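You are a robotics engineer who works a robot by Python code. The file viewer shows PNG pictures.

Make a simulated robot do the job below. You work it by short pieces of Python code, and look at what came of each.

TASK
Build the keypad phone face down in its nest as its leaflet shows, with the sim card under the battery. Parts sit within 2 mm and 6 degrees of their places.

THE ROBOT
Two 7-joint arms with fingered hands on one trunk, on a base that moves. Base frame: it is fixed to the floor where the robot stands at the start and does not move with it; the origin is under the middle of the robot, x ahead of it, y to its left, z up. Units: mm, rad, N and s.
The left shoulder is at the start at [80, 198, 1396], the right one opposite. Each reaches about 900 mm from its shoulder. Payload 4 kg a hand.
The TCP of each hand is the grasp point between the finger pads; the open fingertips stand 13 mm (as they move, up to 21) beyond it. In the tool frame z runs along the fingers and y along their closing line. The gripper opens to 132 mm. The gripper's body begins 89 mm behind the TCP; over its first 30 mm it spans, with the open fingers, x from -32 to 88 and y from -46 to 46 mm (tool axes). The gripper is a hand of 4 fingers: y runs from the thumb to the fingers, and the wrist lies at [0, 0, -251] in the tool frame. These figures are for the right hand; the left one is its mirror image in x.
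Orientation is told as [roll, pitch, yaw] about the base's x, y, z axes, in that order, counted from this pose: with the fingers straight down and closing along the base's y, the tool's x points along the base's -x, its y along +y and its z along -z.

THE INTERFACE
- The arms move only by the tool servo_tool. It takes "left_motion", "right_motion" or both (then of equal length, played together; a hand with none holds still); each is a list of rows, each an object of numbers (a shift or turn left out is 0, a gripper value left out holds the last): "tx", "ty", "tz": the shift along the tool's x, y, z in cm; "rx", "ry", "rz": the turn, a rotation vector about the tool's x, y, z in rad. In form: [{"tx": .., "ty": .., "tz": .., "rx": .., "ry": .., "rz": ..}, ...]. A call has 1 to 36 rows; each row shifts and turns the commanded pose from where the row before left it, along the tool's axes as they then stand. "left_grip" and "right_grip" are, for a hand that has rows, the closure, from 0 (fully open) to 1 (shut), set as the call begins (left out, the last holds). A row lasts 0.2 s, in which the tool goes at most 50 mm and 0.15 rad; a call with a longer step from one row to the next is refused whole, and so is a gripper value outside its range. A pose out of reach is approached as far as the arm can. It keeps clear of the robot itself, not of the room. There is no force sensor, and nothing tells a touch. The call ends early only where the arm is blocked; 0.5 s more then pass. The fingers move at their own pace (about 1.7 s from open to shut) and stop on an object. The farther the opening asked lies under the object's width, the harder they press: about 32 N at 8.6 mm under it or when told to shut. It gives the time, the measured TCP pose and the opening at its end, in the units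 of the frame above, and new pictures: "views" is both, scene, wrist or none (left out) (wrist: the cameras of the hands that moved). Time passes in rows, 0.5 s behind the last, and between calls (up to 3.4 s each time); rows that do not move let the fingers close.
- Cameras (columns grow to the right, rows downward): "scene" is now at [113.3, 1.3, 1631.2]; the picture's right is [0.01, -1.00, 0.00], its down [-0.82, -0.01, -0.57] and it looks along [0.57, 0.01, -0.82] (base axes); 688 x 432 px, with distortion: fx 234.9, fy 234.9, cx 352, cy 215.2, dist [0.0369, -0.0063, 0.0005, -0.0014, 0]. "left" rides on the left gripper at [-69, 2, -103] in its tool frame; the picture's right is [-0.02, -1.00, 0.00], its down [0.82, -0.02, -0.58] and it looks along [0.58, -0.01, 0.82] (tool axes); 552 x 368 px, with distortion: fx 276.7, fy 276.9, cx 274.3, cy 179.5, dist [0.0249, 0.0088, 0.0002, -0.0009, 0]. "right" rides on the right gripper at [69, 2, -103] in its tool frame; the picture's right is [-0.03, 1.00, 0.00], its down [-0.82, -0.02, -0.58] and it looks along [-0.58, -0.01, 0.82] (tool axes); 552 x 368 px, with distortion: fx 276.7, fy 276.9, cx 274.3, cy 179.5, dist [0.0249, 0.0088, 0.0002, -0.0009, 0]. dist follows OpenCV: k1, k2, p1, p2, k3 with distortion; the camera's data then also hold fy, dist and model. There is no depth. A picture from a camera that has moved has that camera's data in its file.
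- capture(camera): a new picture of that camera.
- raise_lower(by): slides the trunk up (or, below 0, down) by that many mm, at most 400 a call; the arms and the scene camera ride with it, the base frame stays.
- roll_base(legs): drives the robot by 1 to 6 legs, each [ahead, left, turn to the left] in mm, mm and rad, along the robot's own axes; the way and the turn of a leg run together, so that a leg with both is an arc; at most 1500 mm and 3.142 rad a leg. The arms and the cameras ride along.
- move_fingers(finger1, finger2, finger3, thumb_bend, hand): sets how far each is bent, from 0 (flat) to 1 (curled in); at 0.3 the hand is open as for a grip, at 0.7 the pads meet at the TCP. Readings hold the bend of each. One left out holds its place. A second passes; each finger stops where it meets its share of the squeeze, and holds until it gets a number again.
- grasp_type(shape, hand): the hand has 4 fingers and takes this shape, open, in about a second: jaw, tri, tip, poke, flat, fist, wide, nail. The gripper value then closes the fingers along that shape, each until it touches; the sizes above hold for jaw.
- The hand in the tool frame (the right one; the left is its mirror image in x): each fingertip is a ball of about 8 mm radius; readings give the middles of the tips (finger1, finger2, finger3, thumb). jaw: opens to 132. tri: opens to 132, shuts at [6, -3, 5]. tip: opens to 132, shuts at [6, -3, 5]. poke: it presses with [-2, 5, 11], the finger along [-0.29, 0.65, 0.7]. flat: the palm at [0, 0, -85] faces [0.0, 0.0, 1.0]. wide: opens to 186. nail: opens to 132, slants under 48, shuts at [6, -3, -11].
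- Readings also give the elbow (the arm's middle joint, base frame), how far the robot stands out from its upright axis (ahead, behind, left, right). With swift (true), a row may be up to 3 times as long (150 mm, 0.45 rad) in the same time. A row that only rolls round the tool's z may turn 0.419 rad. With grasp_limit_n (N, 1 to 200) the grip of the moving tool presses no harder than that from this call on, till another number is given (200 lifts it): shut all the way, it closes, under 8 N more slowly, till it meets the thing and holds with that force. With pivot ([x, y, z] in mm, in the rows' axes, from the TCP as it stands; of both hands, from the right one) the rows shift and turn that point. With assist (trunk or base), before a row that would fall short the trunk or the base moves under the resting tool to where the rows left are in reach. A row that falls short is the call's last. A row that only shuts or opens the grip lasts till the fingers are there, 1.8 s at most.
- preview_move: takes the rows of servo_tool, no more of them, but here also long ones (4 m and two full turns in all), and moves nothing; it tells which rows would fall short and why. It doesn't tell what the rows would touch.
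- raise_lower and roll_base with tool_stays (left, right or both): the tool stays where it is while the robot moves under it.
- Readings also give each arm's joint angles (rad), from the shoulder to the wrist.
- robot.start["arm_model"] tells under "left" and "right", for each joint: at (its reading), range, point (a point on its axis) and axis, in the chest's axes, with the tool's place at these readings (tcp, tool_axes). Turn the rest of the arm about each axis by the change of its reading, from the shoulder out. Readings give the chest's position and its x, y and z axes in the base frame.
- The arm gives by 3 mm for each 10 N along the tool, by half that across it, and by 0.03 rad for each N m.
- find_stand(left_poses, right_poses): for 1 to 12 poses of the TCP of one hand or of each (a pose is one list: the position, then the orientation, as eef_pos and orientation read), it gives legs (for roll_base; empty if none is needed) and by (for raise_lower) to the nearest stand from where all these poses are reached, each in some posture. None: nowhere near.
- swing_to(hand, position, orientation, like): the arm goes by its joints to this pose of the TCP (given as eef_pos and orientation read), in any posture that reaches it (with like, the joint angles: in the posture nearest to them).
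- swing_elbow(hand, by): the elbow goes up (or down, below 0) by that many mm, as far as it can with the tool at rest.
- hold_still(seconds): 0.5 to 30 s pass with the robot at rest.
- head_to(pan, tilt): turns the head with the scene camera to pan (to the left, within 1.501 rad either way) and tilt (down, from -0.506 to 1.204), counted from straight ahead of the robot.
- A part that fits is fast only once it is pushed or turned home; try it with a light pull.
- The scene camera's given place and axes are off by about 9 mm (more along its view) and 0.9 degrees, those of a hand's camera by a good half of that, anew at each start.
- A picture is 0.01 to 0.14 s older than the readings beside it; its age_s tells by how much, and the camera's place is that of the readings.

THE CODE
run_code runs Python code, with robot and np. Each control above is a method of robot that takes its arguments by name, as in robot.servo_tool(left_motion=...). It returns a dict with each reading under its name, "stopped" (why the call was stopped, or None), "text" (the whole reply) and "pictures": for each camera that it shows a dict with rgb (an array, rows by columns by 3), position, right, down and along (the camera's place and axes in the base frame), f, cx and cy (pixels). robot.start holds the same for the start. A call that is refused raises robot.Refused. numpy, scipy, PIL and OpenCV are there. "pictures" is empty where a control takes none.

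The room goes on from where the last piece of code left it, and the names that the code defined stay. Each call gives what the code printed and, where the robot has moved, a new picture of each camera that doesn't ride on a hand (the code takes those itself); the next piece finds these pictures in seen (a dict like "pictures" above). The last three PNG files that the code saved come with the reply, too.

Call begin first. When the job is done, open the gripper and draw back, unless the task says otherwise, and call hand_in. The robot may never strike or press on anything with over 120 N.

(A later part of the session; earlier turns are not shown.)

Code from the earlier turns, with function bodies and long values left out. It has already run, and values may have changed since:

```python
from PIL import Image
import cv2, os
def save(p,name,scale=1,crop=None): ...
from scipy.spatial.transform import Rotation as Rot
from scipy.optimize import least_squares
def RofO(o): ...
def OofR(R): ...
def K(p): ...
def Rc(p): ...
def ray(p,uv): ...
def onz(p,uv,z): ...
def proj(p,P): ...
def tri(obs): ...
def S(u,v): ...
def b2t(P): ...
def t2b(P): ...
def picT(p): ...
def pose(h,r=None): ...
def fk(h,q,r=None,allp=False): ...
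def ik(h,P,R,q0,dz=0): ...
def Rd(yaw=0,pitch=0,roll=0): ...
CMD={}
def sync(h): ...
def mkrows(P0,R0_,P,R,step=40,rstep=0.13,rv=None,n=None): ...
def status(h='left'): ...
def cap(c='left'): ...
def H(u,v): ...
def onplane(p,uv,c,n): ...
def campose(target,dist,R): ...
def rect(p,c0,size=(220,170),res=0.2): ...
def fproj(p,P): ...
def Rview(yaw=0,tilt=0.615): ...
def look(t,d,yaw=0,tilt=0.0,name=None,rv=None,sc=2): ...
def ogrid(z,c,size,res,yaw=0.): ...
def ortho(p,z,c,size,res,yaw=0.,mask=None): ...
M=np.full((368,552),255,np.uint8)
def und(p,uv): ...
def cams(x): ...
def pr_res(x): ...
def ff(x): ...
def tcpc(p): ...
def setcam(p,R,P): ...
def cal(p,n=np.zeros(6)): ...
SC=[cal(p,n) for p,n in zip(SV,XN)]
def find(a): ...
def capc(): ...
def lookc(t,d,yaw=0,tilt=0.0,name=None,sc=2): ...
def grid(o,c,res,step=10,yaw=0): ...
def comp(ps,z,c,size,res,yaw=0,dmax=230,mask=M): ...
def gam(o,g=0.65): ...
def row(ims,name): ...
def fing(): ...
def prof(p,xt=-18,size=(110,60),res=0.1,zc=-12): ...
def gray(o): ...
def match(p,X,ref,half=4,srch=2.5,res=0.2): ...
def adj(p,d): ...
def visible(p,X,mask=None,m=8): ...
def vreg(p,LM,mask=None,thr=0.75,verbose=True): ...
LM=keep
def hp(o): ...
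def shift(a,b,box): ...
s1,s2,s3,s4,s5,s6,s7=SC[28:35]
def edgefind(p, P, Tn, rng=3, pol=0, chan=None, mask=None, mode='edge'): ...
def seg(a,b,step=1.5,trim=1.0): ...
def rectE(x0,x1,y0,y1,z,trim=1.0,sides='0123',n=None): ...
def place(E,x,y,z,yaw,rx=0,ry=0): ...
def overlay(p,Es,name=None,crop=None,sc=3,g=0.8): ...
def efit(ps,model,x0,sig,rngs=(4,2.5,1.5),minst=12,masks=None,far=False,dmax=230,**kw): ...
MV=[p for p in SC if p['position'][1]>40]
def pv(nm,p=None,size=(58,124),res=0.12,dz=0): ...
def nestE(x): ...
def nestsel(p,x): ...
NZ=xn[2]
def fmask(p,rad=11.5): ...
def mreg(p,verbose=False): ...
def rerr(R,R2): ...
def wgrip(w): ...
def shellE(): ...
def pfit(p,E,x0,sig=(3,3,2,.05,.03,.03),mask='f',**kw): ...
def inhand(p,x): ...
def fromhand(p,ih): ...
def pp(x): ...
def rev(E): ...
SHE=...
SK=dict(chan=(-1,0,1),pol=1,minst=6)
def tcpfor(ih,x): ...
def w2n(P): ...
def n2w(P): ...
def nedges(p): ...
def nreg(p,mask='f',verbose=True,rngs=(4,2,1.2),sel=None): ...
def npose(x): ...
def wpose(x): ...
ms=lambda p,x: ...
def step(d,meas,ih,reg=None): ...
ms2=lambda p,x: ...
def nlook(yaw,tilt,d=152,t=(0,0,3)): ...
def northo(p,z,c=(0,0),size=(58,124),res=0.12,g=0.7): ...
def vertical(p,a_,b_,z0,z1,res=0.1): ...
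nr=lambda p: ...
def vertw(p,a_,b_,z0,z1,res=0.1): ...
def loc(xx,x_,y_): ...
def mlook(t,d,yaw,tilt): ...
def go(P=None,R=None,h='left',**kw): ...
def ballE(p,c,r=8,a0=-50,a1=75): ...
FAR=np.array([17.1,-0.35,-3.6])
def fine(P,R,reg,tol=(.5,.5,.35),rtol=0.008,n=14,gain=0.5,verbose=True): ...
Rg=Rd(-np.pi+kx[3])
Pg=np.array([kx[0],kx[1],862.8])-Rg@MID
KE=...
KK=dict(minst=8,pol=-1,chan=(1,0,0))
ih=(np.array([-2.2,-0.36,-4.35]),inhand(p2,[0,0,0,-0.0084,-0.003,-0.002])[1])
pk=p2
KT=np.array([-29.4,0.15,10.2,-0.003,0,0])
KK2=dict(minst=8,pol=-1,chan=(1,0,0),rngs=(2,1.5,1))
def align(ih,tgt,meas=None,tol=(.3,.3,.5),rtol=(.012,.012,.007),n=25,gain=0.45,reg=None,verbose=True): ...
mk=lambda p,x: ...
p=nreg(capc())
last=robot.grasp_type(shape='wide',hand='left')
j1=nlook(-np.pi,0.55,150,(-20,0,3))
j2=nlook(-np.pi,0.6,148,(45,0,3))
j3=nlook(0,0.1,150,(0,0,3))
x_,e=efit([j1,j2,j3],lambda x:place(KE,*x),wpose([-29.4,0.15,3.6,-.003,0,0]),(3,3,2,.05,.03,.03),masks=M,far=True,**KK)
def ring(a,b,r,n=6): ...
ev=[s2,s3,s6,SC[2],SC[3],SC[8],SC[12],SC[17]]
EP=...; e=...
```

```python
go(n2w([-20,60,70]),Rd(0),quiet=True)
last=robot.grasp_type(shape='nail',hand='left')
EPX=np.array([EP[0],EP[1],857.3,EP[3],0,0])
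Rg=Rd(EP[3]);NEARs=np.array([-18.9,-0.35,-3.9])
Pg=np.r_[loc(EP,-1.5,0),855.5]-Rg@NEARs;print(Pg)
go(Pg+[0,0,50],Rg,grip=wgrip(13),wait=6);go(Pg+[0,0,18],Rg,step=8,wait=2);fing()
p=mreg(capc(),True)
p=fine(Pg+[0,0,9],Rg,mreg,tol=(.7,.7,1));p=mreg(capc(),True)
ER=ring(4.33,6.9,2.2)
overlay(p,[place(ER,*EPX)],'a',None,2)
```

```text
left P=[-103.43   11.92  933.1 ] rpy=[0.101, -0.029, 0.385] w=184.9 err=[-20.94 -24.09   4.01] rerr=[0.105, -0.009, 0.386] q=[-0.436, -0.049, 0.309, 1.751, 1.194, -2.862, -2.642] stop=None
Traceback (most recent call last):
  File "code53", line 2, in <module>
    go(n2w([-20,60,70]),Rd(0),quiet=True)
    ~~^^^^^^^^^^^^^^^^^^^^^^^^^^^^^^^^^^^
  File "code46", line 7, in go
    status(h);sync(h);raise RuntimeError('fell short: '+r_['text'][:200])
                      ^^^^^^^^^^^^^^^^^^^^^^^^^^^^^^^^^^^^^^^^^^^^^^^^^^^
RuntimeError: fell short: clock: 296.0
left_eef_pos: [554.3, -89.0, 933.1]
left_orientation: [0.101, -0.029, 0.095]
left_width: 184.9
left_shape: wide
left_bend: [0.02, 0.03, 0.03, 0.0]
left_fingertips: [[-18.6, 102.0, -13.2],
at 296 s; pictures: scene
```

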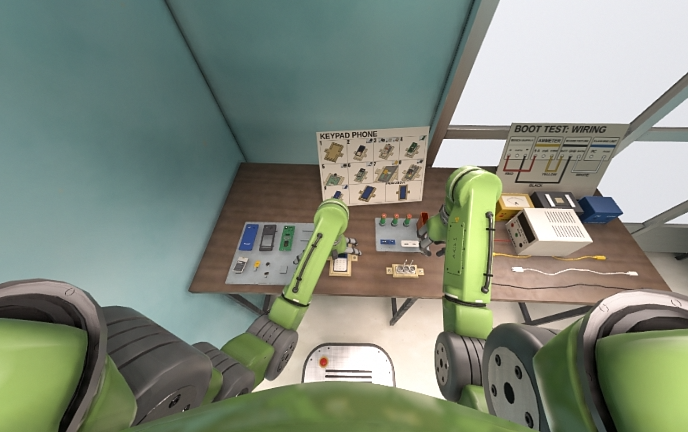

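```python
def uyaw():
    q=last['left_joint angles'];g=q[6]+q[0]-2.35;R=CMD['left'][1];y=np.arctan2(-R[0,1],R[1,1]);return y+2*np.pi*np.round((g-y)/2/np.pi)
def turn(yaw,P=None):
    y=uyaw();go(P,Rd(y),quiet=True)
    if abs(yaw-y)>0.01: go(rv=[0,0,yaw-y],quiet=True)
_go2=go
def go(P=None,R=None,h='left',**kw):
    if R is not None and kw.get('rv') is None and np.linalg.norm(rerr(R,CMD[h][1]))>2.3: raise RuntimeError('use turn()')
    return _go2(P,R,h=h,**kw)
print(uyaw())
go(rv=[0,0,1.0]);turn(0.0,n2w([-10,60,75]));status()
last=robot.grasp_type(shape='nail',hand='left')
EPX=np.array([EP[0],EP[1],857.3,EP[3],0,0])
Rg=Rd(EP[3]);NEARs=np.array([-18.9,-0.35,-3.9])
Pg=np.r_[loc(EP,-1.5,0),855.5]-Rg@NEARs;print(Pg)
go(Pg+[0,0,50],Rg,grip=wgrip(13),wait=6);go(Pg+[0,0,18],Rg,step=8,wait=2);fing()
p=mreg(capc(),True)
p=fine(Pg+[0,0,9],Rg,mreg,tol=(.7,.7,1));p=mreg(capc(),True)
ER=ring(4.33,6.9,2.2)
overlay(p,[place(ER,*EPX)],'a',None,2)
```

```text
-5.895246727186757
left P=[-103.09   12.54  933.4 ] rpy=[0.105, -0.026, 1.387] w=184.9 err=[0.34 0.62 0.3 ] rerr=[-0.002, 0.004, 0.002] q=[-0.374, -0.173, 0.618, 1.463, 1.148, -2.707, -1.803] stop=None
left P=[-73.22  37.63 933.7 ] rpy=[-0.004, 0.005, 0.002] w=184.9 err=[-0.73  1.68 -0.39] rerr=[-0.004, 0.005, 0.002] q=[-0.274, -0.511, 1.309, 0.932, 0.752, -2.15, 2.59] stop=None
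[-148.37  230.14  851.6 ]
left P=[-149.26  235.45  900.2 ] rpy=[-0.002, 0.001, 0.208] w=13.4 err=[-0.89  5.31 -1.4 ] rerr=[-0.002, 0.001, 0.005] q=[0.33, -0.679, 1.063, 1.395, 0.794, -2.225, 2.238] stop=None
left P=[-150.75  232.4   869.6 ] rpy=[-0.002, 0.001, 0.208] w=13.3 err=[-2.37  2.26 -0.  ] rerr=[-0.002, 0.001, 0.005] q=[0.325, -0.644, 0.976, 1.37, 0.723, -2.107, 2.171] stop=None
nail 13.3 [0.72, 0.71, 0.72, 0.56] [[-18.2, 14.4, -10.3], [18.5, 15.5, -12.3], [17.8, -14.5, -11.0], [-18.7, -14.2, -11.5]]
vreg 3 [ 0.82  0.58  0.16  0.59 -0.59 -0.15] 0.05
  fine 0 [ 1.39 -2.83 -8.8 ] [ 0.18 -1.25 -5.9 ]
few 1
  fine 1 [2.   0.86 0.59] [ 3.95 -2.95 -4.74]
few 2
  fine 2 [-1.4   1.12  1.89] [ 1.95 -2.02  2.53]
few 2
  fine 3 [ 0.08 -0.09 -1.33] [ 2.22 -0.72  3.24]
  fine 4 [-1.53  0.31 -1.39] [ 1.24 -0.31  5.03]
few 2
  fine 5 [ 0.47 -0.17  0.27] [ 1.67 -2.28  1.62]
few 2
at 316 s; pictures: scene, a.png
```

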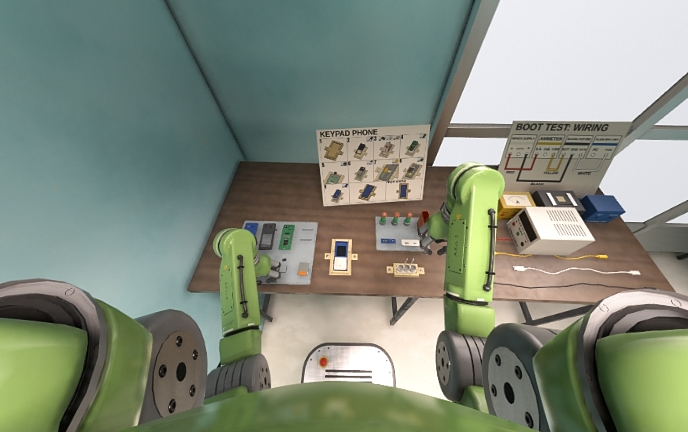

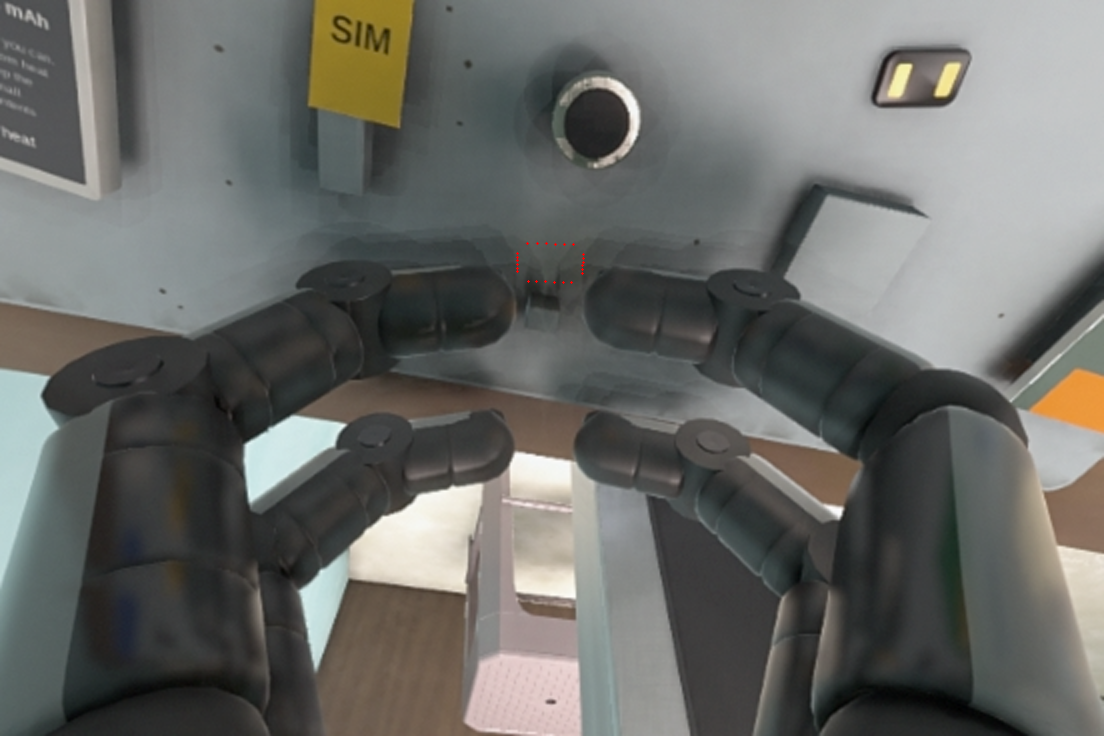

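```python
pe0=p;print(onz(p,H(921,77),857.3))
go(CMD['left'][0]+[0,0,40],step=8,quiet=True)
last=robot.grasp_type(shape='wide',hand='left')
go([-95,200,900],Rd(0),wait=2)
ims=[]
for i in range(3):
    q=mreg(capc(),True);ims.append(q);last=robot.hold_still(seconds=2)
save(q,'a.png',2)
ce=onz(pe0,H(921,77),857.3)
row([grid(ortho(q,857.3,ce,(40,40),0.12),ce,0.12) for q in [pe0]+ims],'b')
row([grid(ortho(q,857.3,(-110,210),(120,100),0.25),(-110,210),0.25) for q in [pk,j3,j1]],'c')
```

```text
[-80.69 179.44 857.3 ]
left P=[-96.63 201.06 900.3 ] rpy=[-0.008, -0.001, 0.006] w=185.7 err=[-1.63  1.06  0.3 ] rerr=[-0.008, -0.001, 0.006] q=[0.188, -0.503, 1.023, 1.262, 0.803, -2.232, 2.182] stop=None
vreg 26 [ 0.12  0.42  1.13  0.68  0.78 -0.07] 0.1
vreg 25 [ 1.06  0.06  0.29  1.34 -0.31  0.63] 0.08
vreg 25 [ 1.08  0.04  0.27  1.31 -0.41  0.68] 0.08
at 326 s; pictures: scene, a.png, b.png, c.png
```

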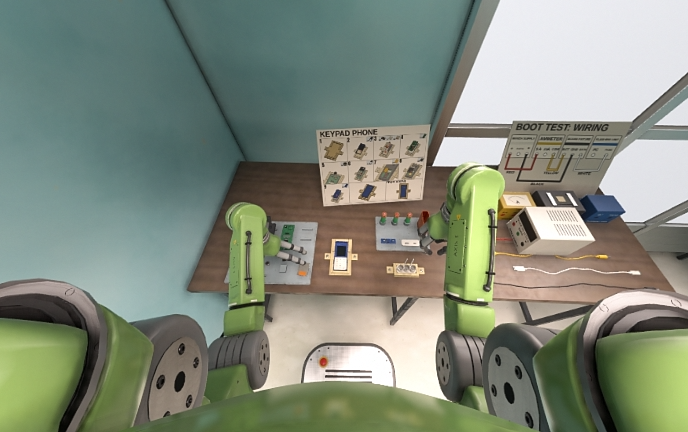

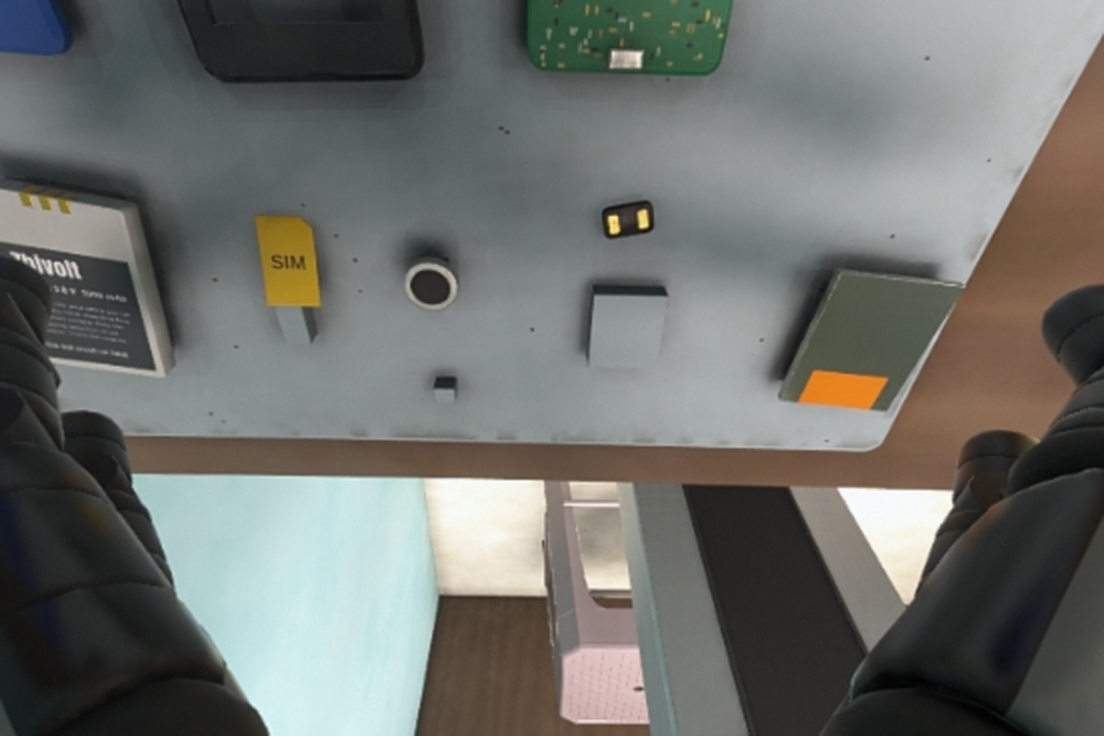

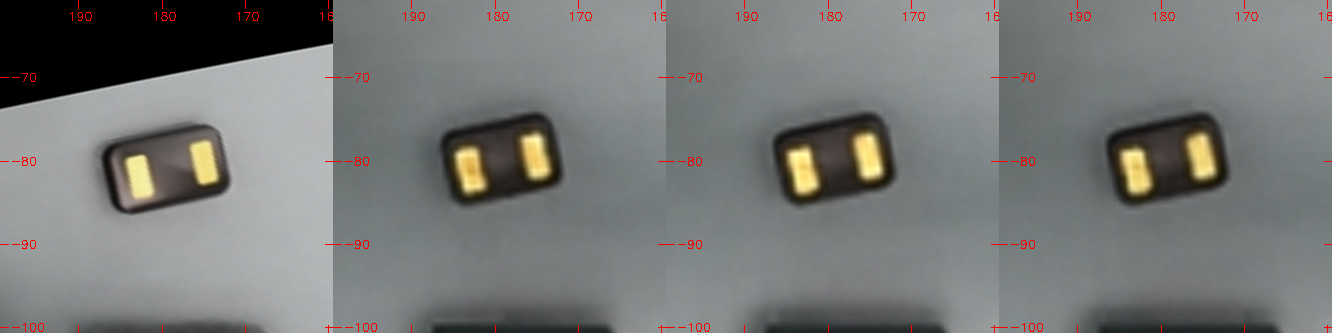

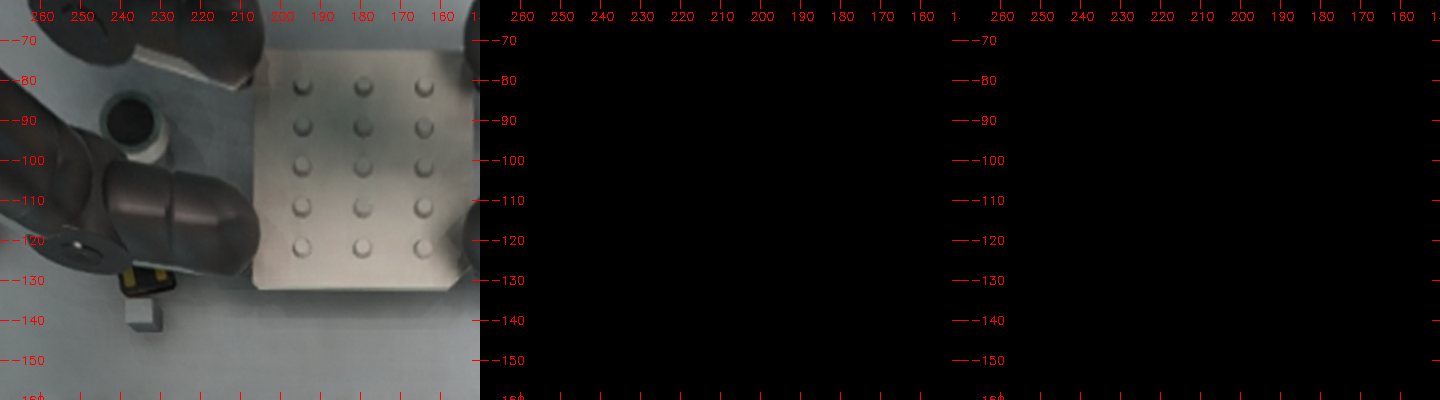

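```python
e1=ims[-1];MV2=[p for p in MV]+[e1]
cM,sM,rM=(-35,218),(290,240),0.25
cm=comp(MV2,854.9,cM,sM,rM,dmax=215);g=gray(cm);dg=cv2.GaussianBlur(g,(0,0),5)-cv2.GaussianBlur(g,(0,0),1.5)
from scipy.ndimage import maximum_filter
vv,uu=np.where((dg==maximum_filter(dg,15))&(dg>3));Gm=ogrid(854.9,cM,sM,rM);SP=[]
for v_,u_ in zip(vv,uu):
    w_=g[max(v_-14,0):v_+15,max(u_-14,0):u_+15]
    if w_.shape!=(29,29): continue
    bd=np.r_[w_[0],w_[-1],w_[:,0],w_[:,-1]]
    if bd.std()<3.5 and bd.mean()>85 and np.ptp(cm[v_-14,u_].astype(int))<22: SP.append(Gm[v_,u_])
def speck(p,X,srch=2.5):
    o=gray(ortho(p,X[2],X,(2*srch+6,2*srch+6),0.15));d=cv2.GaussianBlur(o,(0,0),9)-cv2.GaussianBlur(o,(0,0),3);d=d[20:-20,20:-20]
    v_,u_=np.unravel_index(d.argmax(),d.shape)
    if d.max()<2 or min(u_,v_)<2 or max(u_,v_)>len(d)-3: return None
    du=0.5*(d[v_,u_-1]-d[v_,u_+1])/(d[v_,u_-1]-2*d[v_,u_]+d[v_,u_+1]);dv=0.5*(d[v_-1,u_]-d[v_+1,u_])/(d[v_-1,u_]-2*d[v_,u_]+d[v_+1,u_])
    return np.array(X)+[-(v_+dv+20-o.shape[0]/2)*0.15,-(u_+du+20-o.shape[1]/2)*0.15,0]
SPK=[]
for X in SP:
    fs=[speck(p,X,1.5) for p in MV2 if visible(p,X,M) and np.linalg.norm(X-p['position'])<215];fs=np.array([f for f in fs if f is not None])
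    if len(fs)>=3:
        m_=np.median(fs,0);ok=np.linalg.norm(fs-m_,axis=1)<0.35
        if ok.sum()>=3 and ok.mean()>0.5: SPK.append(fs[ok].mean(0))
SPK=np.array(SPK);print(len(SP),len(SPK))
for X in SPK: cv2.circle(cm,(int(cm.shape[1]/2-(X[1]-cM[1])/rM),int(cm.shape[0]/2-(X[0]-cM[0])/rM)),8,(255,0,0))
Image.fromarray(grid(cm,cM,rM,20)).save('a.png')
LM0=[l for l in LM if l[0][2]>856 and not(l[0][1]<145) and not(l[0][0]<-90 and l[0][1]<245)]
def mreg(p,verbose=False,extra=None):
    mask=cv2.erode(fmask(p,10),np.ones((7,7),np.uint8)) if last['left_shape']=='nail' else M
    Xs=[];U=[]
    for X,refs in LM0:
        if not visible(p,X,mask) or np.linalg.norm(X-p['position'])>240: continue
        d=(p['position']-X)/np.linalg.norm(p['position']-X)
        ref=max(refs,key=lambda r:(r['position']-X)@d/np.linalg.norm(r['position']-X)-np.linalg.norm(r['position']-X)/1000)
        uv,s=match(p,X,ref)
        if s>0.75: Xs.append(X);U.append(uv)
    for X in SPK:
        if visible(p,X,mask) and np.linalg.norm(X-p['position'])<220:
            f_=speck(p,X)
            if f_ is not None: Xs+=[X];U+=[fproj(p,f_)[0]]
    Xs=np.array(Xs);U=np.array(U)
    if len(Xs)<3: print('few',len(Xs));return p
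    d=np.zeros(6)
    for sc_ in (1.5,0.25):
        def f(d):
            e=((fproj(adj(p,d),Xs)-U)/sc_);n2=(e*e).sum(1,keepdims=True)+1e-12
            return np.r_[(e*np.sqrt(np.log1p(n2)/n2)).ravel(),d[:3]/0.6,d[3:]/1.0]
        d=least_squares(f,d).x
    q=adj(p,d);er=np.linalg.norm(fproj(q,Xs)-U,axis=1)
    if verbose or (er<0.6).sum()<4: print('mreg',len(Xs),(er<0.6).sum(),d,round(float(np.median(er)),2))
    return q
q=mreg(capc(),True);q2=mreg(pe0,True)
EP,e=efit([q,q2],lambda x:place(ER,*x),[-80,179.3,857.25,0.2],[2,2,.05,.1],rngs=(3,2,1.5),masks=M,far=True,pol=1,chan=(.3,.4,.3));print(EP,EP[3],e)
RS,e=efit([q,q2],lambda x:place(rectE(-x[4]/2,x[4]/2,-x[5]/2,x[5]/2,0,n=10),*x[:4]),[-114,177,861.3,0,24,21.5],[3,3,.5,.02,3,3],rngs=(6,3,2,1.5),masks=M,minst=5,pol=-1);print(RS,e)
overlay(q,[place(ER,*EP),place(rectE(-RS[4]/2,RS[4]/2,-RS[5]/2,RS[5]/2,0,n=10),*RS[:4])],'b',(230,70,400,220),5)
```

```text
code16:9: RuntimeWarning: overflow encountered in cast
  G=ogrid(z,c,size,res,yaw);uv=fproj(p,G.reshape(-1,3)).astype(np.float32).reshape(G.shape[0],G.shape[1],2)
13 6
mreg 25 24 [ 1.1   0.16  0.31  0.7  -0.29  0.97] 0.16
mreg 5 4 [ 0.85  0.59  0.61  0.24 -0.16 -0.25] 0.11
[-80.17 179.21 857.23   0.22] 0.21686282394912448 (24, 0.07)
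[-112.42  176.52  861.57   -0.     23.35   21.57] (59, 0.09)
at 326 s; pictures: a.png, b.png
```

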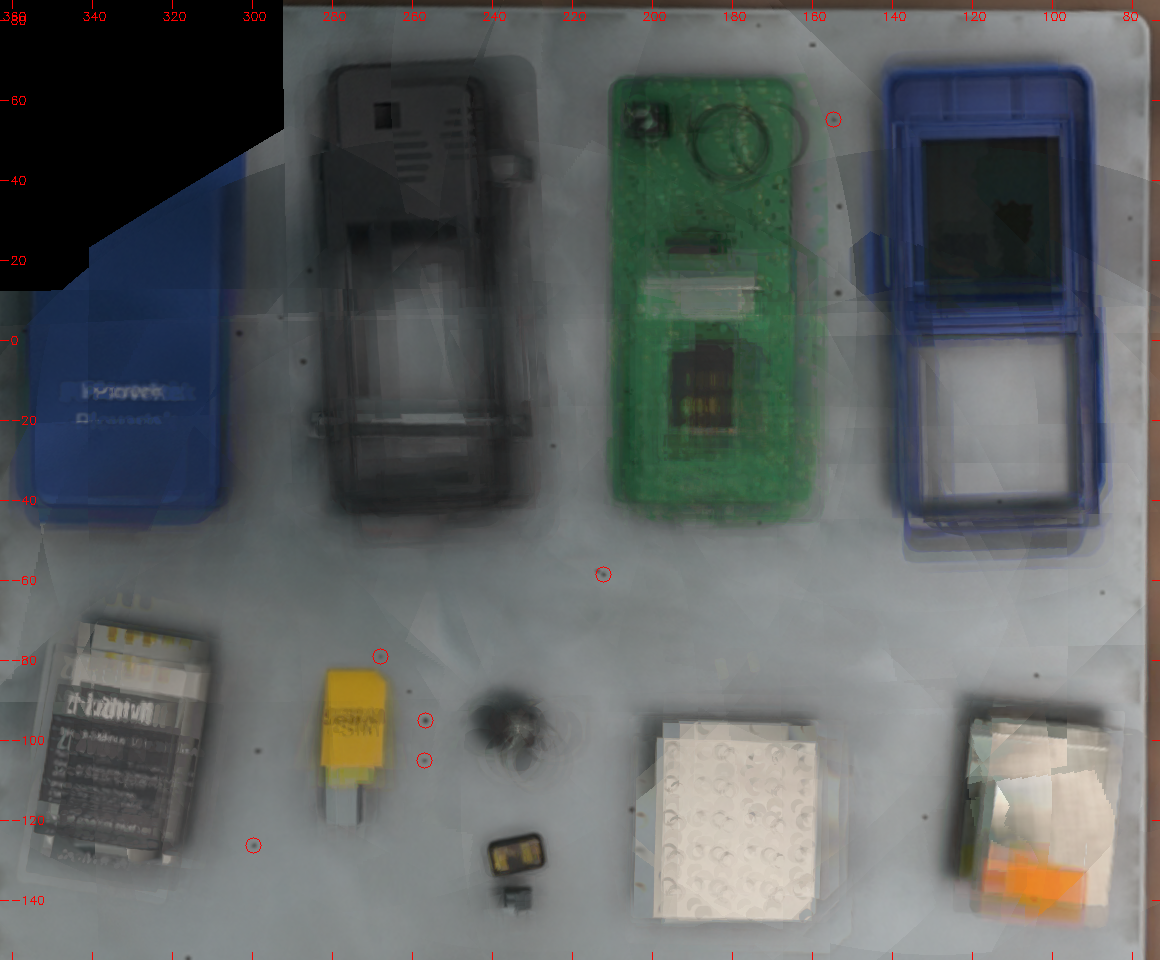

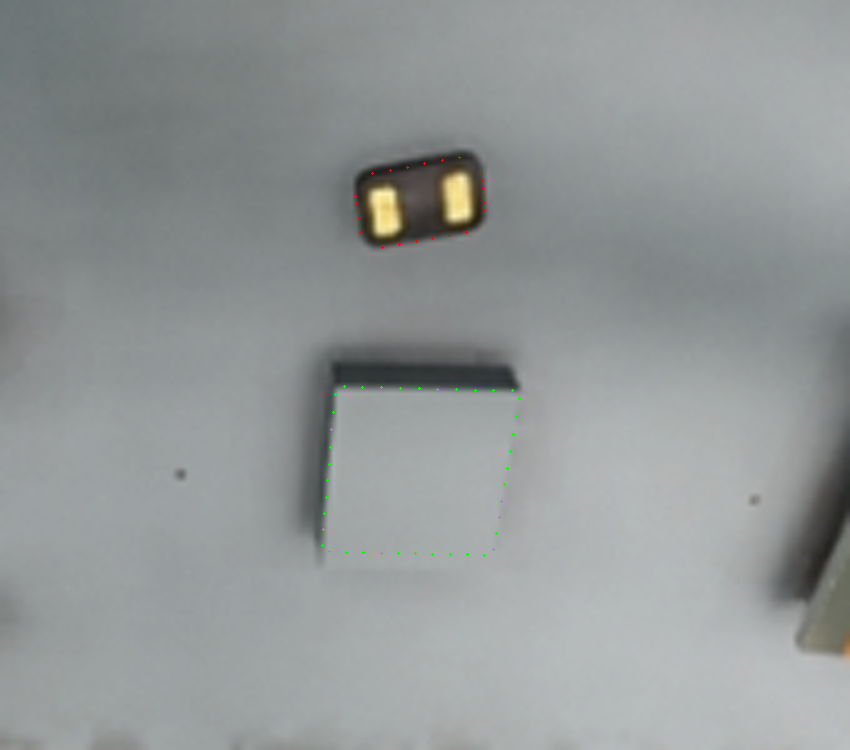

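```python
add=[(-117.5,205.2),(-119.3,131.8),(-83.8,104),(-63.2,87.3),(-102.6,298.5),(-87.8,260.8),(-26.4,225),(11.8,153.5),(33.4,153.2),(73.8,159.8),(30.5,80.6),(1.8,303.2),(-5.3,287.2),(17.5,285.7),(-40.2,113),(-45.5,173),(-154.5,316)]
L=list(SPK)
for xy in add:
    X=np.array([*xy,854.9]);fs=[speck(p,X,1.2) for p in MV2 if visible(p,X,M) and np.linalg.norm(X-p['position'])<230];fs=np.array([f for f in fs if f is not None])
    if len(fs)>=2:
        ok=np.linalg.norm(fs-X,axis=1)<0.55
        if ok.sum()>=2: L.append(fs[ok].mean(0));print(L[-1],ok.sum(),len(fs),fs[ok].std(0))
SPK=np.array(L)
last=robot.grasp_type(shape='nail',hand='left')
EPX=np.array([EP[0],EP[1],857.3,EP[3],0,0])
Rg=Rview(EP[3],-0.22);Pg=np.r_[EP[:2],856.0]-Rg@NEARs;print(Pg,Pg+Rg@FAR)
go(Pg+[0,0,30],Rg,grip=wgrip(13),wait=8);fing()
p=fine(Pg+[0,0,8],Rg,mreg,tol=(.7,.7,1));p=mreg(capc(),True)
overlay(p,[place(ER,*EPX),SPK],'a',None,2)
```

```text
[-117.33  205.22  854.9 ] 13 14 [0.05 0.16 0.  ]
[-119.23  131.87  854.9 ] 10 10 [0.11 0.07 0.  ]
[-83.8  103.98 854.9 ] 12 12 [0.06 0.04 0.  ]
[-63.05  87.55 854.9 ] 13 13 [0.08 0.06 0.  ]
[-102.68  298.61  854.9 ] 10 10 [0.03 0.03 0.  ]
[-87.71 260.8  854.9 ] 14 14 [0.07 0.06 0.  ]
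[-26.34 224.8  854.9 ] 16 16 [0.09 0.09 0.  ]
[ 11.87 153.55 854.9 ] 12 12 [0.05 0.05 0.  ]
[ 33.51 153.24 854.9 ] 11 11 [0.06 0.06 0.  ]
[ 73.81 159.99 854.9 ] 8 8 [0.07 0.05 0.  ]
[ 30.51  80.61 854.9 ] 7 7 [0.05 0.09 0.  ]
[  1.82 303.28 854.9 ] 9 9 [0.11 0.12 0.  ]
[ -5.31 287.36 854.9 ] 9 9 [0.03 0.05 0.  ]
[ 17.51 285.73 854.9 ] 5 5 [0.06 0.12 0.  ]
[-40.39 113.22 854.9 ] 10 10 [0.09 0.03 0.  ]
[-45.63 173.24 854.9 ] 13 14 [0.08 0.04 0.  ]
[-154.65  316.08  854.9 ] 9 9 [0.06 0.06 0.  ]
[-99.09 175.4  856.32] [-114.54  171.64  863.56]
left P=[-100.14  177.16  885.2 ] rpy=[-0.004, 0.221, 0.218] w=12.3 err=[-1.05  1.76 -1.12] rerr=[-0.004, 0.0, 0.002] q=[0.131, -0.374, 1.107, 0.925, 0.93, -2.395, 2.567] stop=None
nail 12.3 [0.73, 0.73, 0.73, 0.55] [[-17.5, 11.5, -12.0], [18.3, 10.8, -11.7], [17.7, -11.2, -12.1], [-17.5, -14.5, -10.3]]
  fine 0 [  1.83  -1.35 -21.04] [ 3.87 -0.28 -3.71]
  fine 1 [ 0.92 -1.49  0.11] [ 4.17 -0.66 -3.26]
  fine 2 [-0.56 -0.   -0.61] [ 3.5   0.89 -3.43]
mreg 15 14 [-1.38  0.09 -0.38  0.09  0.58  0.15] 0.22
at 331 s; pictures: scene, a.png
```

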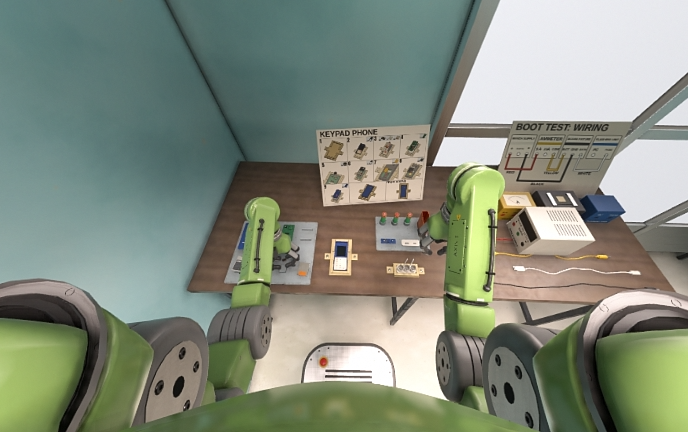

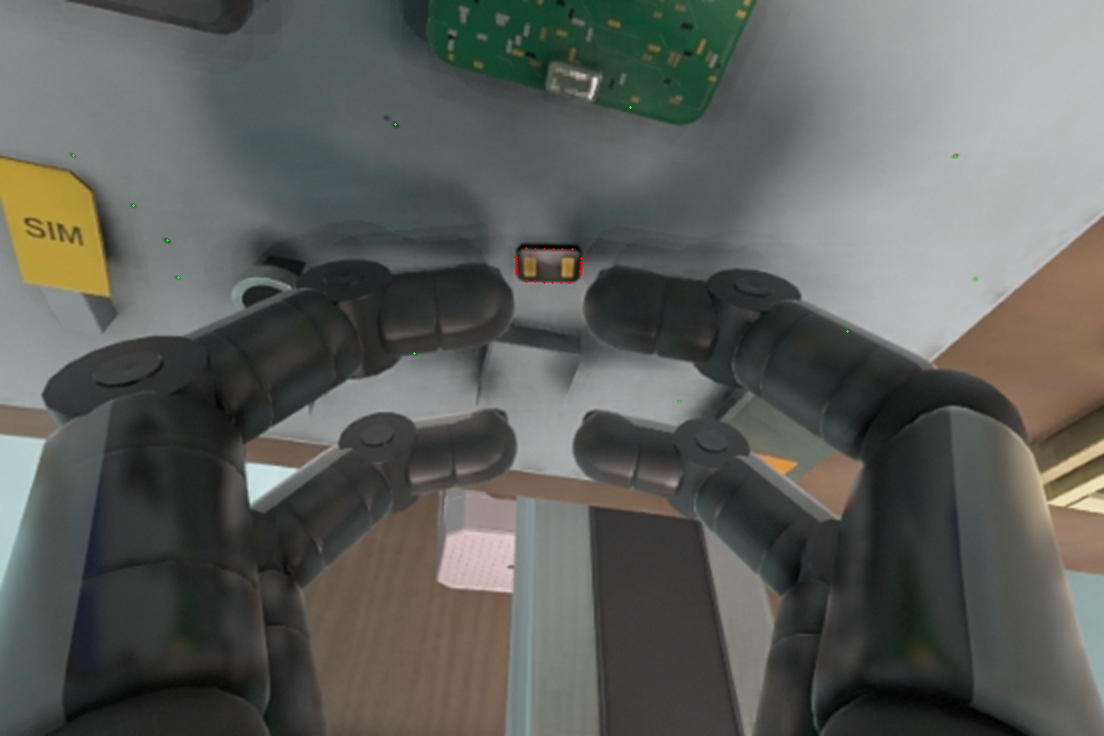

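```python
PAD=np.vstack([rectE(-2.75,2.75,s_*4.0-1.45,s_*4.0+1.45,0,n=4,trim=0.7) for s_ in(-1,1)])
PK=dict(chan=(1,0,-1),pol=-1,minst=10,rngs=(2.5,1.5,1.5))
p0=fine(Pg,Rg,mreg,tol=(.8,.6,.35),rtol=0.012)
x0,e=pfit(p0,PAD,EPX,sig=(1,1,.02,.1,.001,.001),mask=None,**PK);print(pp(x0),e)
go(grip=1,lim=5,wait=6,quiet=True);fing()
p1=mreg(capc());x_,e=pfit(p1,PAD,EPX,sig=(1,1,.02,.1,.001,.001),mask=None,**PK);print(pp(x_),e,p1['T'][0]-Pg);ih=inhand(p1,x_);print(ih[0])
go(CMD['left'][0]+[0,0,14],step=5,wait=1,quiet=True);fing()
p2=mreg(capc());x2,e=pfit(p2,PAD,fromhand(p2,ih),sig=(1,1,.02,.1,.001,.001),mask=None,**PK);print(pp(x2),e,inhand(p2,x2)[0])
cr=(235,110,315,190)
row([overlay(p0,[place(PAD,*x0)],crop=cr,sc=6),overlay(p1,[place(PAD,*x_)],crop=cr,sc=6),overlay(p2,[place(PAD,*x2)],crop=cr,sc=6)],'a')
```

```text
fine 0 [-0.55 -0.   -8.61] [ 3.52  0.88 -3.38]
  fine 1 [-0.14 -0.44  0.08] [ 3.62 -0.37 -3.58]
xyz=[-80.6  179.04 857.3 ] yaw,rx,ry(mrad)=[224.31   0.    -0.1 ] (32, 0.36)
nail 4.4 [0.72, 0.76, 0.76, 0.58] [[-17.2, 10.7, -10.8], [18.3, 6.2, -12.2], [18.1, -6.2, -12.2], [-18.6, -11.8, -11.2]]
xyz=[-80.51 179.68 857.3 ] yaw,rx,ry(mrad)=[218.16   0.    -0.1 ] (26, 0.32) [0.39 0.54 0.07]
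[-17.92  -0.33  -4.94]
nail 4.0 [0.72, 0.76, 0.76, 0.58] [[-17.9, 12.2, -10.2], [18.3, 6.2, -12.2], [18.1, -6.2, -12.2], [-17.3, -12.4, -9.5]]
xyz=[-80.12 179.65 871.63] yaw,rx,ry(mrad)=[219.35   0.5   -1.4 ] (28, 0.42) [-17.93  -0.47  -4.94]
at 335 s; pictures: scene, a.png
```

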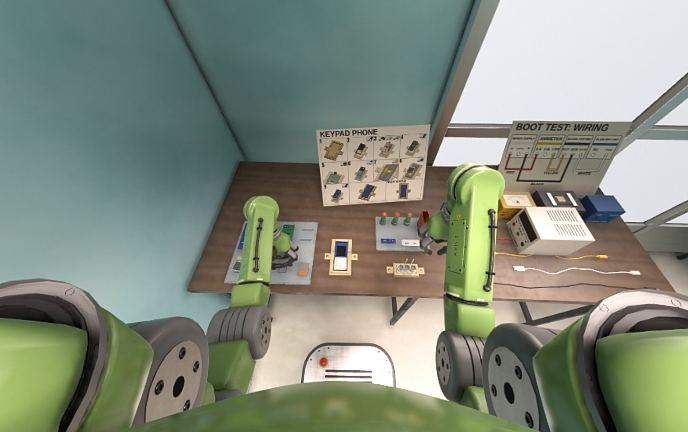

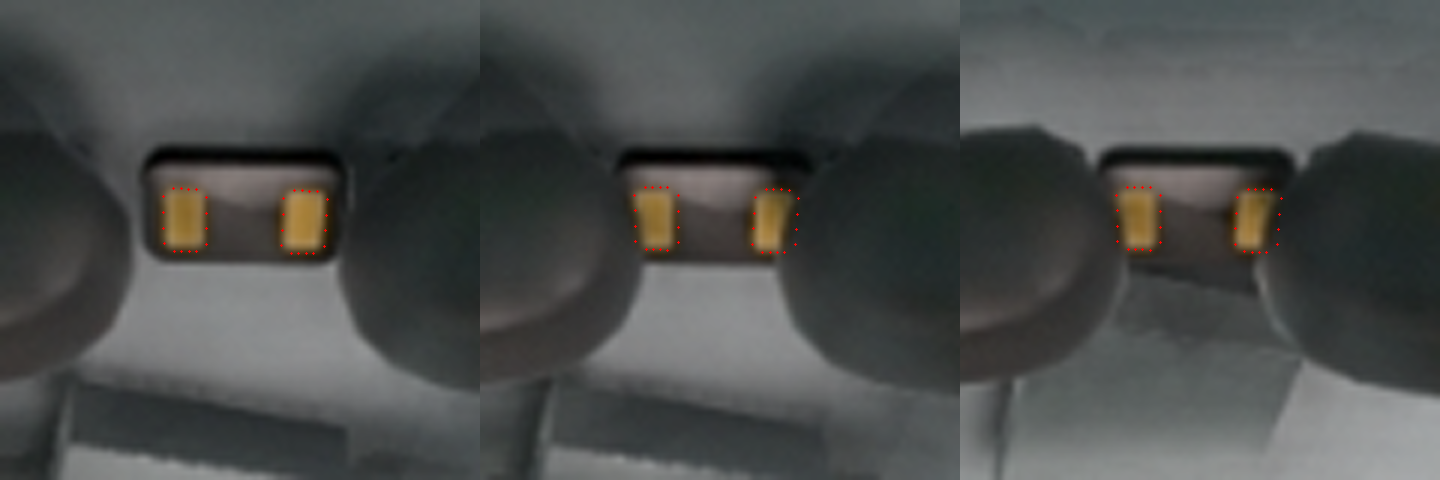

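```python
P,R=tcpfor(ih,[-112.4,176.5,864.1,0,0,0]);print(P,OofR(R))
go(P+[0,0,10],R,step=10,wait=2,quiet=True)
p=fine(P+[0,0,3],R,mreg,tol=(1,1,.7),rtol=.015)
p=fine(P,R,mreg,tol=(1.5,1.5,.4),rtol=.015)
go(grip=wgrip(14),wait=4,quiet=True);fing()
go(CMD['left'][0]+[0,0,14],step=5,wait=1,quiet=True)
Rg=Rd(0);go(np.array([-112.4,176.5,875])-Rg@NEARs,Rg,wait=2,quiet=True)
p=mreg(capc(),True)
x_,e=pfit(p,PAD,[-112.4,176.5,864.2,0,0,0],sig=(2,2,.02,.1,.001,.001),mask=None,**{**PK,'rngs':(4,2.5,1.5)});print(pp(x_),e)
x2,e=pfit(p,ER,[*x_[:2],863.9,x_[3],0,0],sig=(2,2,.02,.1,.001,.001),mask=None,far=True,pol=1,rngs=(2,1.5));print(pp(x2),e)
overlay(p,[place(PAD,*x_),place(ER,*x2)],'a',(200,70,350,200),6)
```

```text
[-130.97  176.79  863.19] [-0.    0.22  0.  ]
  fine 0 [ 2.27 -1.6  -6.13] [ 1.24 -0.11 -6.41]
  fine 1 [-0.68  0.38  0.56] [ 1.54 -1.83 -6.6 ]
  fine 0 [-0.68  0.39 -2.44] [ 1.54 -1.83 -6.61]
mreg 4 3 [ 1.07  1.12 -0.51  0.42 -0.33 -0.22] 0.09
  fine 1 [-0.52 -0.1  -0.97] [ 1.29 -0.7  -4.29]
mreg 4 3 [-0.32  0.01  1.31  0.19  0.3   0.19] 0.22
  fine 2 [-0.25 -1.44 -0.06] [ 0.94 -1.53 -6.81]
nail 14.3 [0.71, 0.72, 0.71, 0.55] [[-17.7, 16.8, -9.9], [17.7, 13.1, -10.1], [18.2, -14.8, -10.3], [-18.7, -16.6, -10.0]]
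mreg 9 8 [ 1.03  0.55 -0.76  0.23 -0.38 -0.01] 0.12
xyz=[-112.01  177.72  864.2 ] yaw,rx,ry(mrad)=[-7.66  0.   -0.07] (32, 0.35)
xyz=[-111.96  177.72  863.9 ] yaw,rx,ry(mrad)=[5.1  0.01 0.  ] (18, 0.26)
at 342 s; pictures: scene, a.png
```

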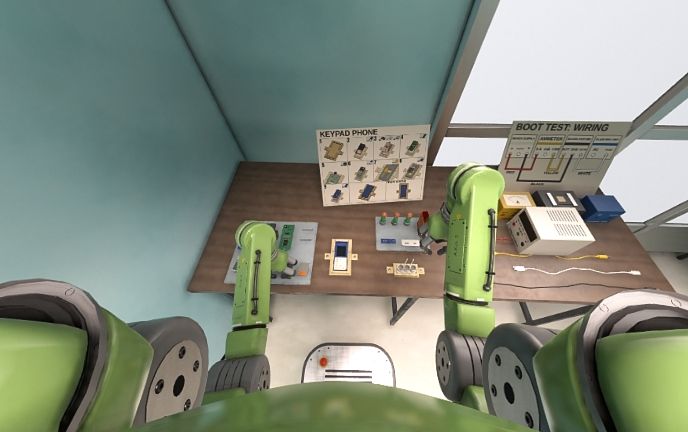

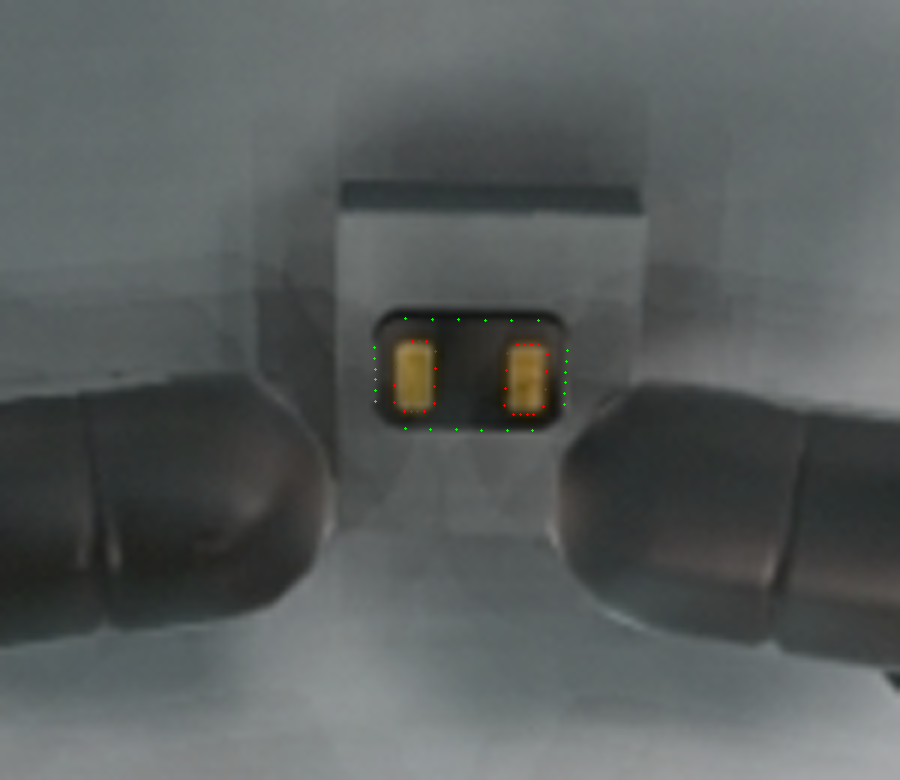

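```python
EPX=np.array([-112.0,177.7,864.2,0,0,0]);Pg=np.array([-112.0-1.5,177.7,862.5])-Rg@NEARs
p=fine(Pg+[0,0,4],Rg,mreg,tol=(.7,.7,.7),rtol=.01)
p0=fine(Pg,Rg,mreg,tol=(.5,.5,.3),rtol=0.01);mreg(capc(),True)
pads=lambda p,x:pfit(p,PAD,x,sig=(1,1,.02,.1,.001,.001),mask=None,**PK)
x0,e=pads(p0,EPX);print(pp(x0),e)
go(grip=1,lim=5,wait=6,quiet=True);fing()
p1=mreg(capc());x_,e=pads(p1,EPX);print(pp(x_),e,p1['T'][0]-Pg);ih=inhand(p1,x_);print(ih[0])
go(CMD['left'][0]+[0,0,14],step=5,wait=1,quiet=True);fing()
p2=mreg(capc());x2,e=pads(p2,fromhand(p2,ih));print(pp(x2),e,inhand(p2,x2)[0])
row([overlay(p0,[place(PAD,*x0)],crop=cr,sc=6),overlay(p1,[place(PAD,*x_)],crop=cr,sc=6),overlay(p2,[place(PAD,*x2)],crop=cr,sc=6)],'a')
```

```text
fine 0 [-1.52 -1.72 -7.43] [1.98 0.74 0.83]
  fine 1 [ 0.28  1.04 -0.24] [ 2.78 -0.62  0.41]
  fine 2 [ 0.35  0.86 -0.61] [2.45 0.33 0.62]
  fine 3 [ 0.3  -0.2  -1.13] [ 2.77 -0.4  -0.51]
  fine 4 [ 0.3  -0.16 -1.11] [ 2.53 -0.51 -0.45]
  fine 5 [ 0.41  0.96 -0.48] [1.37 0.04 0.94]
  fine 6 [-0.31 -0.16  0.55] [ 3.18 -1.1   0.54]
  fine 0 [-0.32 -0.16 -3.45] [ 3.17 -1.09  0.54]
  fine 1 [-0.12 -0.24  0.14] [ 2.88 -1.79  1.15]
mreg 6 5 [-0.43 -0.84 -0.41 -0.24  0.05  0.12] 0.12
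xyz=[-112.01  177.75  864.2 ] yaw,rx,ry(mrad)=[13.36  0.   -0.07] (32, 0.38)
nail 3.5 [0.72, 0.75, 0.75, 0.58] [[-18.2, 11.6, -10.9], [18.1, 6.2, -11.3], [18.8, -6.4, -11.0], [-17.8, -11.7, -11.4]]
xyz=[-112.22  177.66  864.2 ] yaw,rx,ry(mrad)=[-4.46 -0.   -0.04] (28, 0.2) [0.23 0.08 0.42]
[-19.95  -0.48  -5.18]
nail 3.5 [0.73, 0.75, 0.75, 0.58] [[-18.2, 11.6, -10.9], [18.1, 6.2, -11.3], [18.8, -6.4, -11.0], [-17.8, -11.7, -11.4]]
xyz=[-111.44  176.36  877.14] yaw,rx,ry(mrad)=[18.44 -0.27  0.67] (27, 0.23) [-20.02  -0.69  -5.18]
at 349 s; pictures: scene, a.png
```

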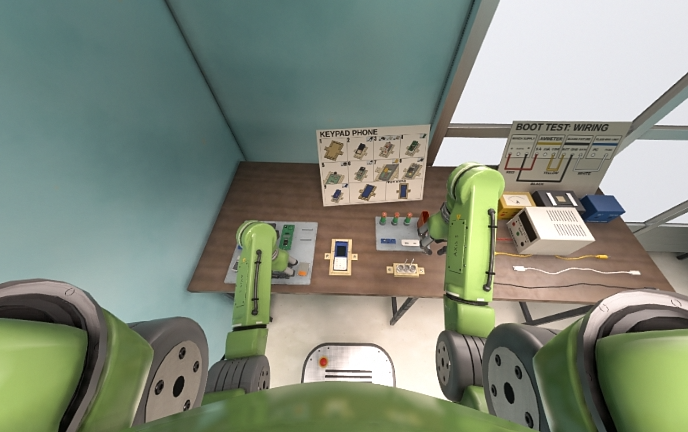

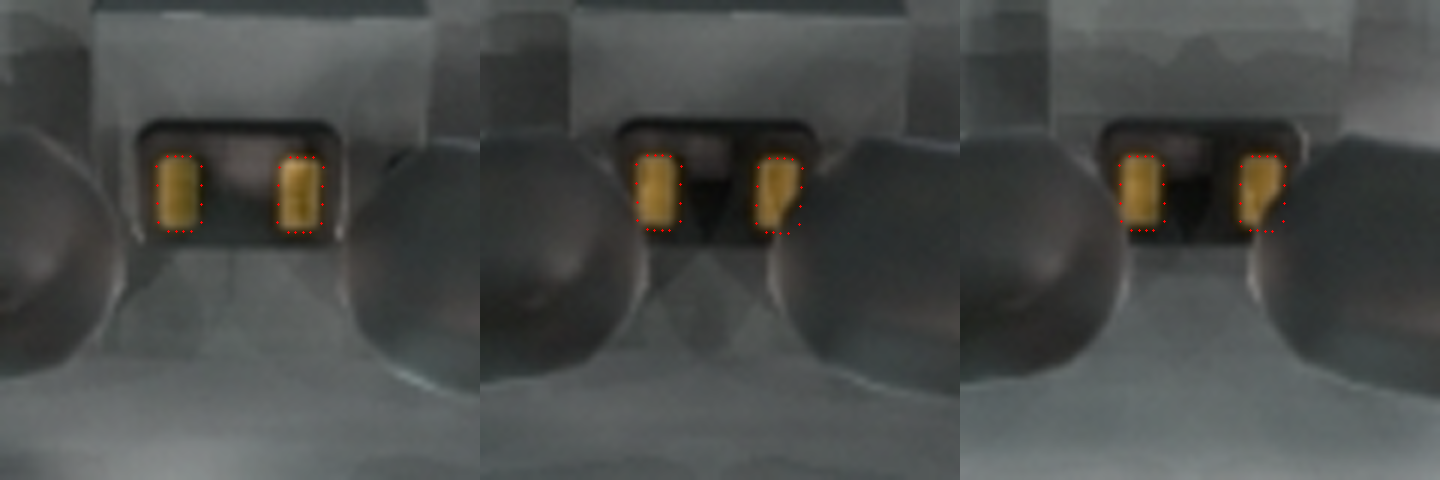

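```python
PAD2=np.vstack([rectE(-2.7,2.7,2.65,5.3,0,n=5,trim=0.6,sides='0'),rectE(-2.7,2.7,-5.3,-2.65,0,n=5,trim=0.6,sides='2'),
   rectE(-2.7,2.7,2.65,5.3,0,n=3,trim=0.7,sides='1'),rectE(-2.7,2.7,-5.3,-2.65,0,n=3,trim=0.7,sides='1'),rectE(-2.7,2.7,2.65,4.6,0,n=2,trim=0.6,sides='3'),rectE(-2.7,2.7,-4.6,-2.65,0,n=2,trim=0.6,sides='3')])
pads=lambda p,x:pfit(p,PAD2,x,sig=(1,1,.02,.03,.001,.001),mask=None,**PK)
for q in (p0,p1,p2):
    x2,e=pads(q,fromhand(q,ih));print(inhand(q,x2)[0],OofR(inhand(q,x2)[1]),e)
ih=(inhand(p2,x2)[0],Rd(0).T)
ET=np.array([49.5,0.0,10,-.003,0,0]);P,R=tcpfor(ih,wpose(ET))
go(CMD['left'][0]+[0,0,15],step=8,quiet=True);go(P+[0,0,20],R,step=25,quiet=True);go(P+[0,0,5],R,step=6,wait=2)
p=nreg(capc());x0=fromhand(p,ih);x_,e=pads(p,x0);print(pp(npose(x_)),e,'pred',pp(npose(x0)))
x2,e=pfit(p,SHE,wpose([0,0,1.0,-.003,0,0]),**SK);print('shell',pp(npose(x2)),e)
overlay(p,[place(PAD2,*x_),p['nE']],'a',(130,20,420,310),3.5)
```

```text
[-19.99  -0.26  -5.18] [-0.   -0.   -0.01] (20, 0.26)
[-20.    -0.31  -5.18] [-0. -0.  0.] (20, 0.28)
[-20.07  -0.5   -5.18] [-0.   -0.   -0.02] (20, 0.18)
left P=[-34.8  -21.86 869.7 ] rpy=[-0.003, 0.002, -0.009] w=3.5 err=[-1.39  1.85  0.79] rerr=[-0.003, 0.002, -0.0] q=[-0.386, -0.141, 0.897, 0.895, 0.677, -2.025, 2.618] stop=None
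nreg 105 [ 0.81 -0.47  0.41  0.31  0.21 -0.47] 0.09 sd [0.08 0.12 0.1 ]
xyz=[47.97  2.25 15.6 ] yaw,rx,ry(mrad)=[15.67 -1.99  2.99] (20, 0.16) pred xyz=[47.84  2.3  15.6 ] yaw,rx,ry(mrad)=[-2.87 -2.    3.03]
shell xyz=[3.58 0.12 1.34] yaw,rx,ry(mrad)=[-3.31 16.83  9.35] (62, 0.18)
at 353 s; pictures: scene, a.png
```

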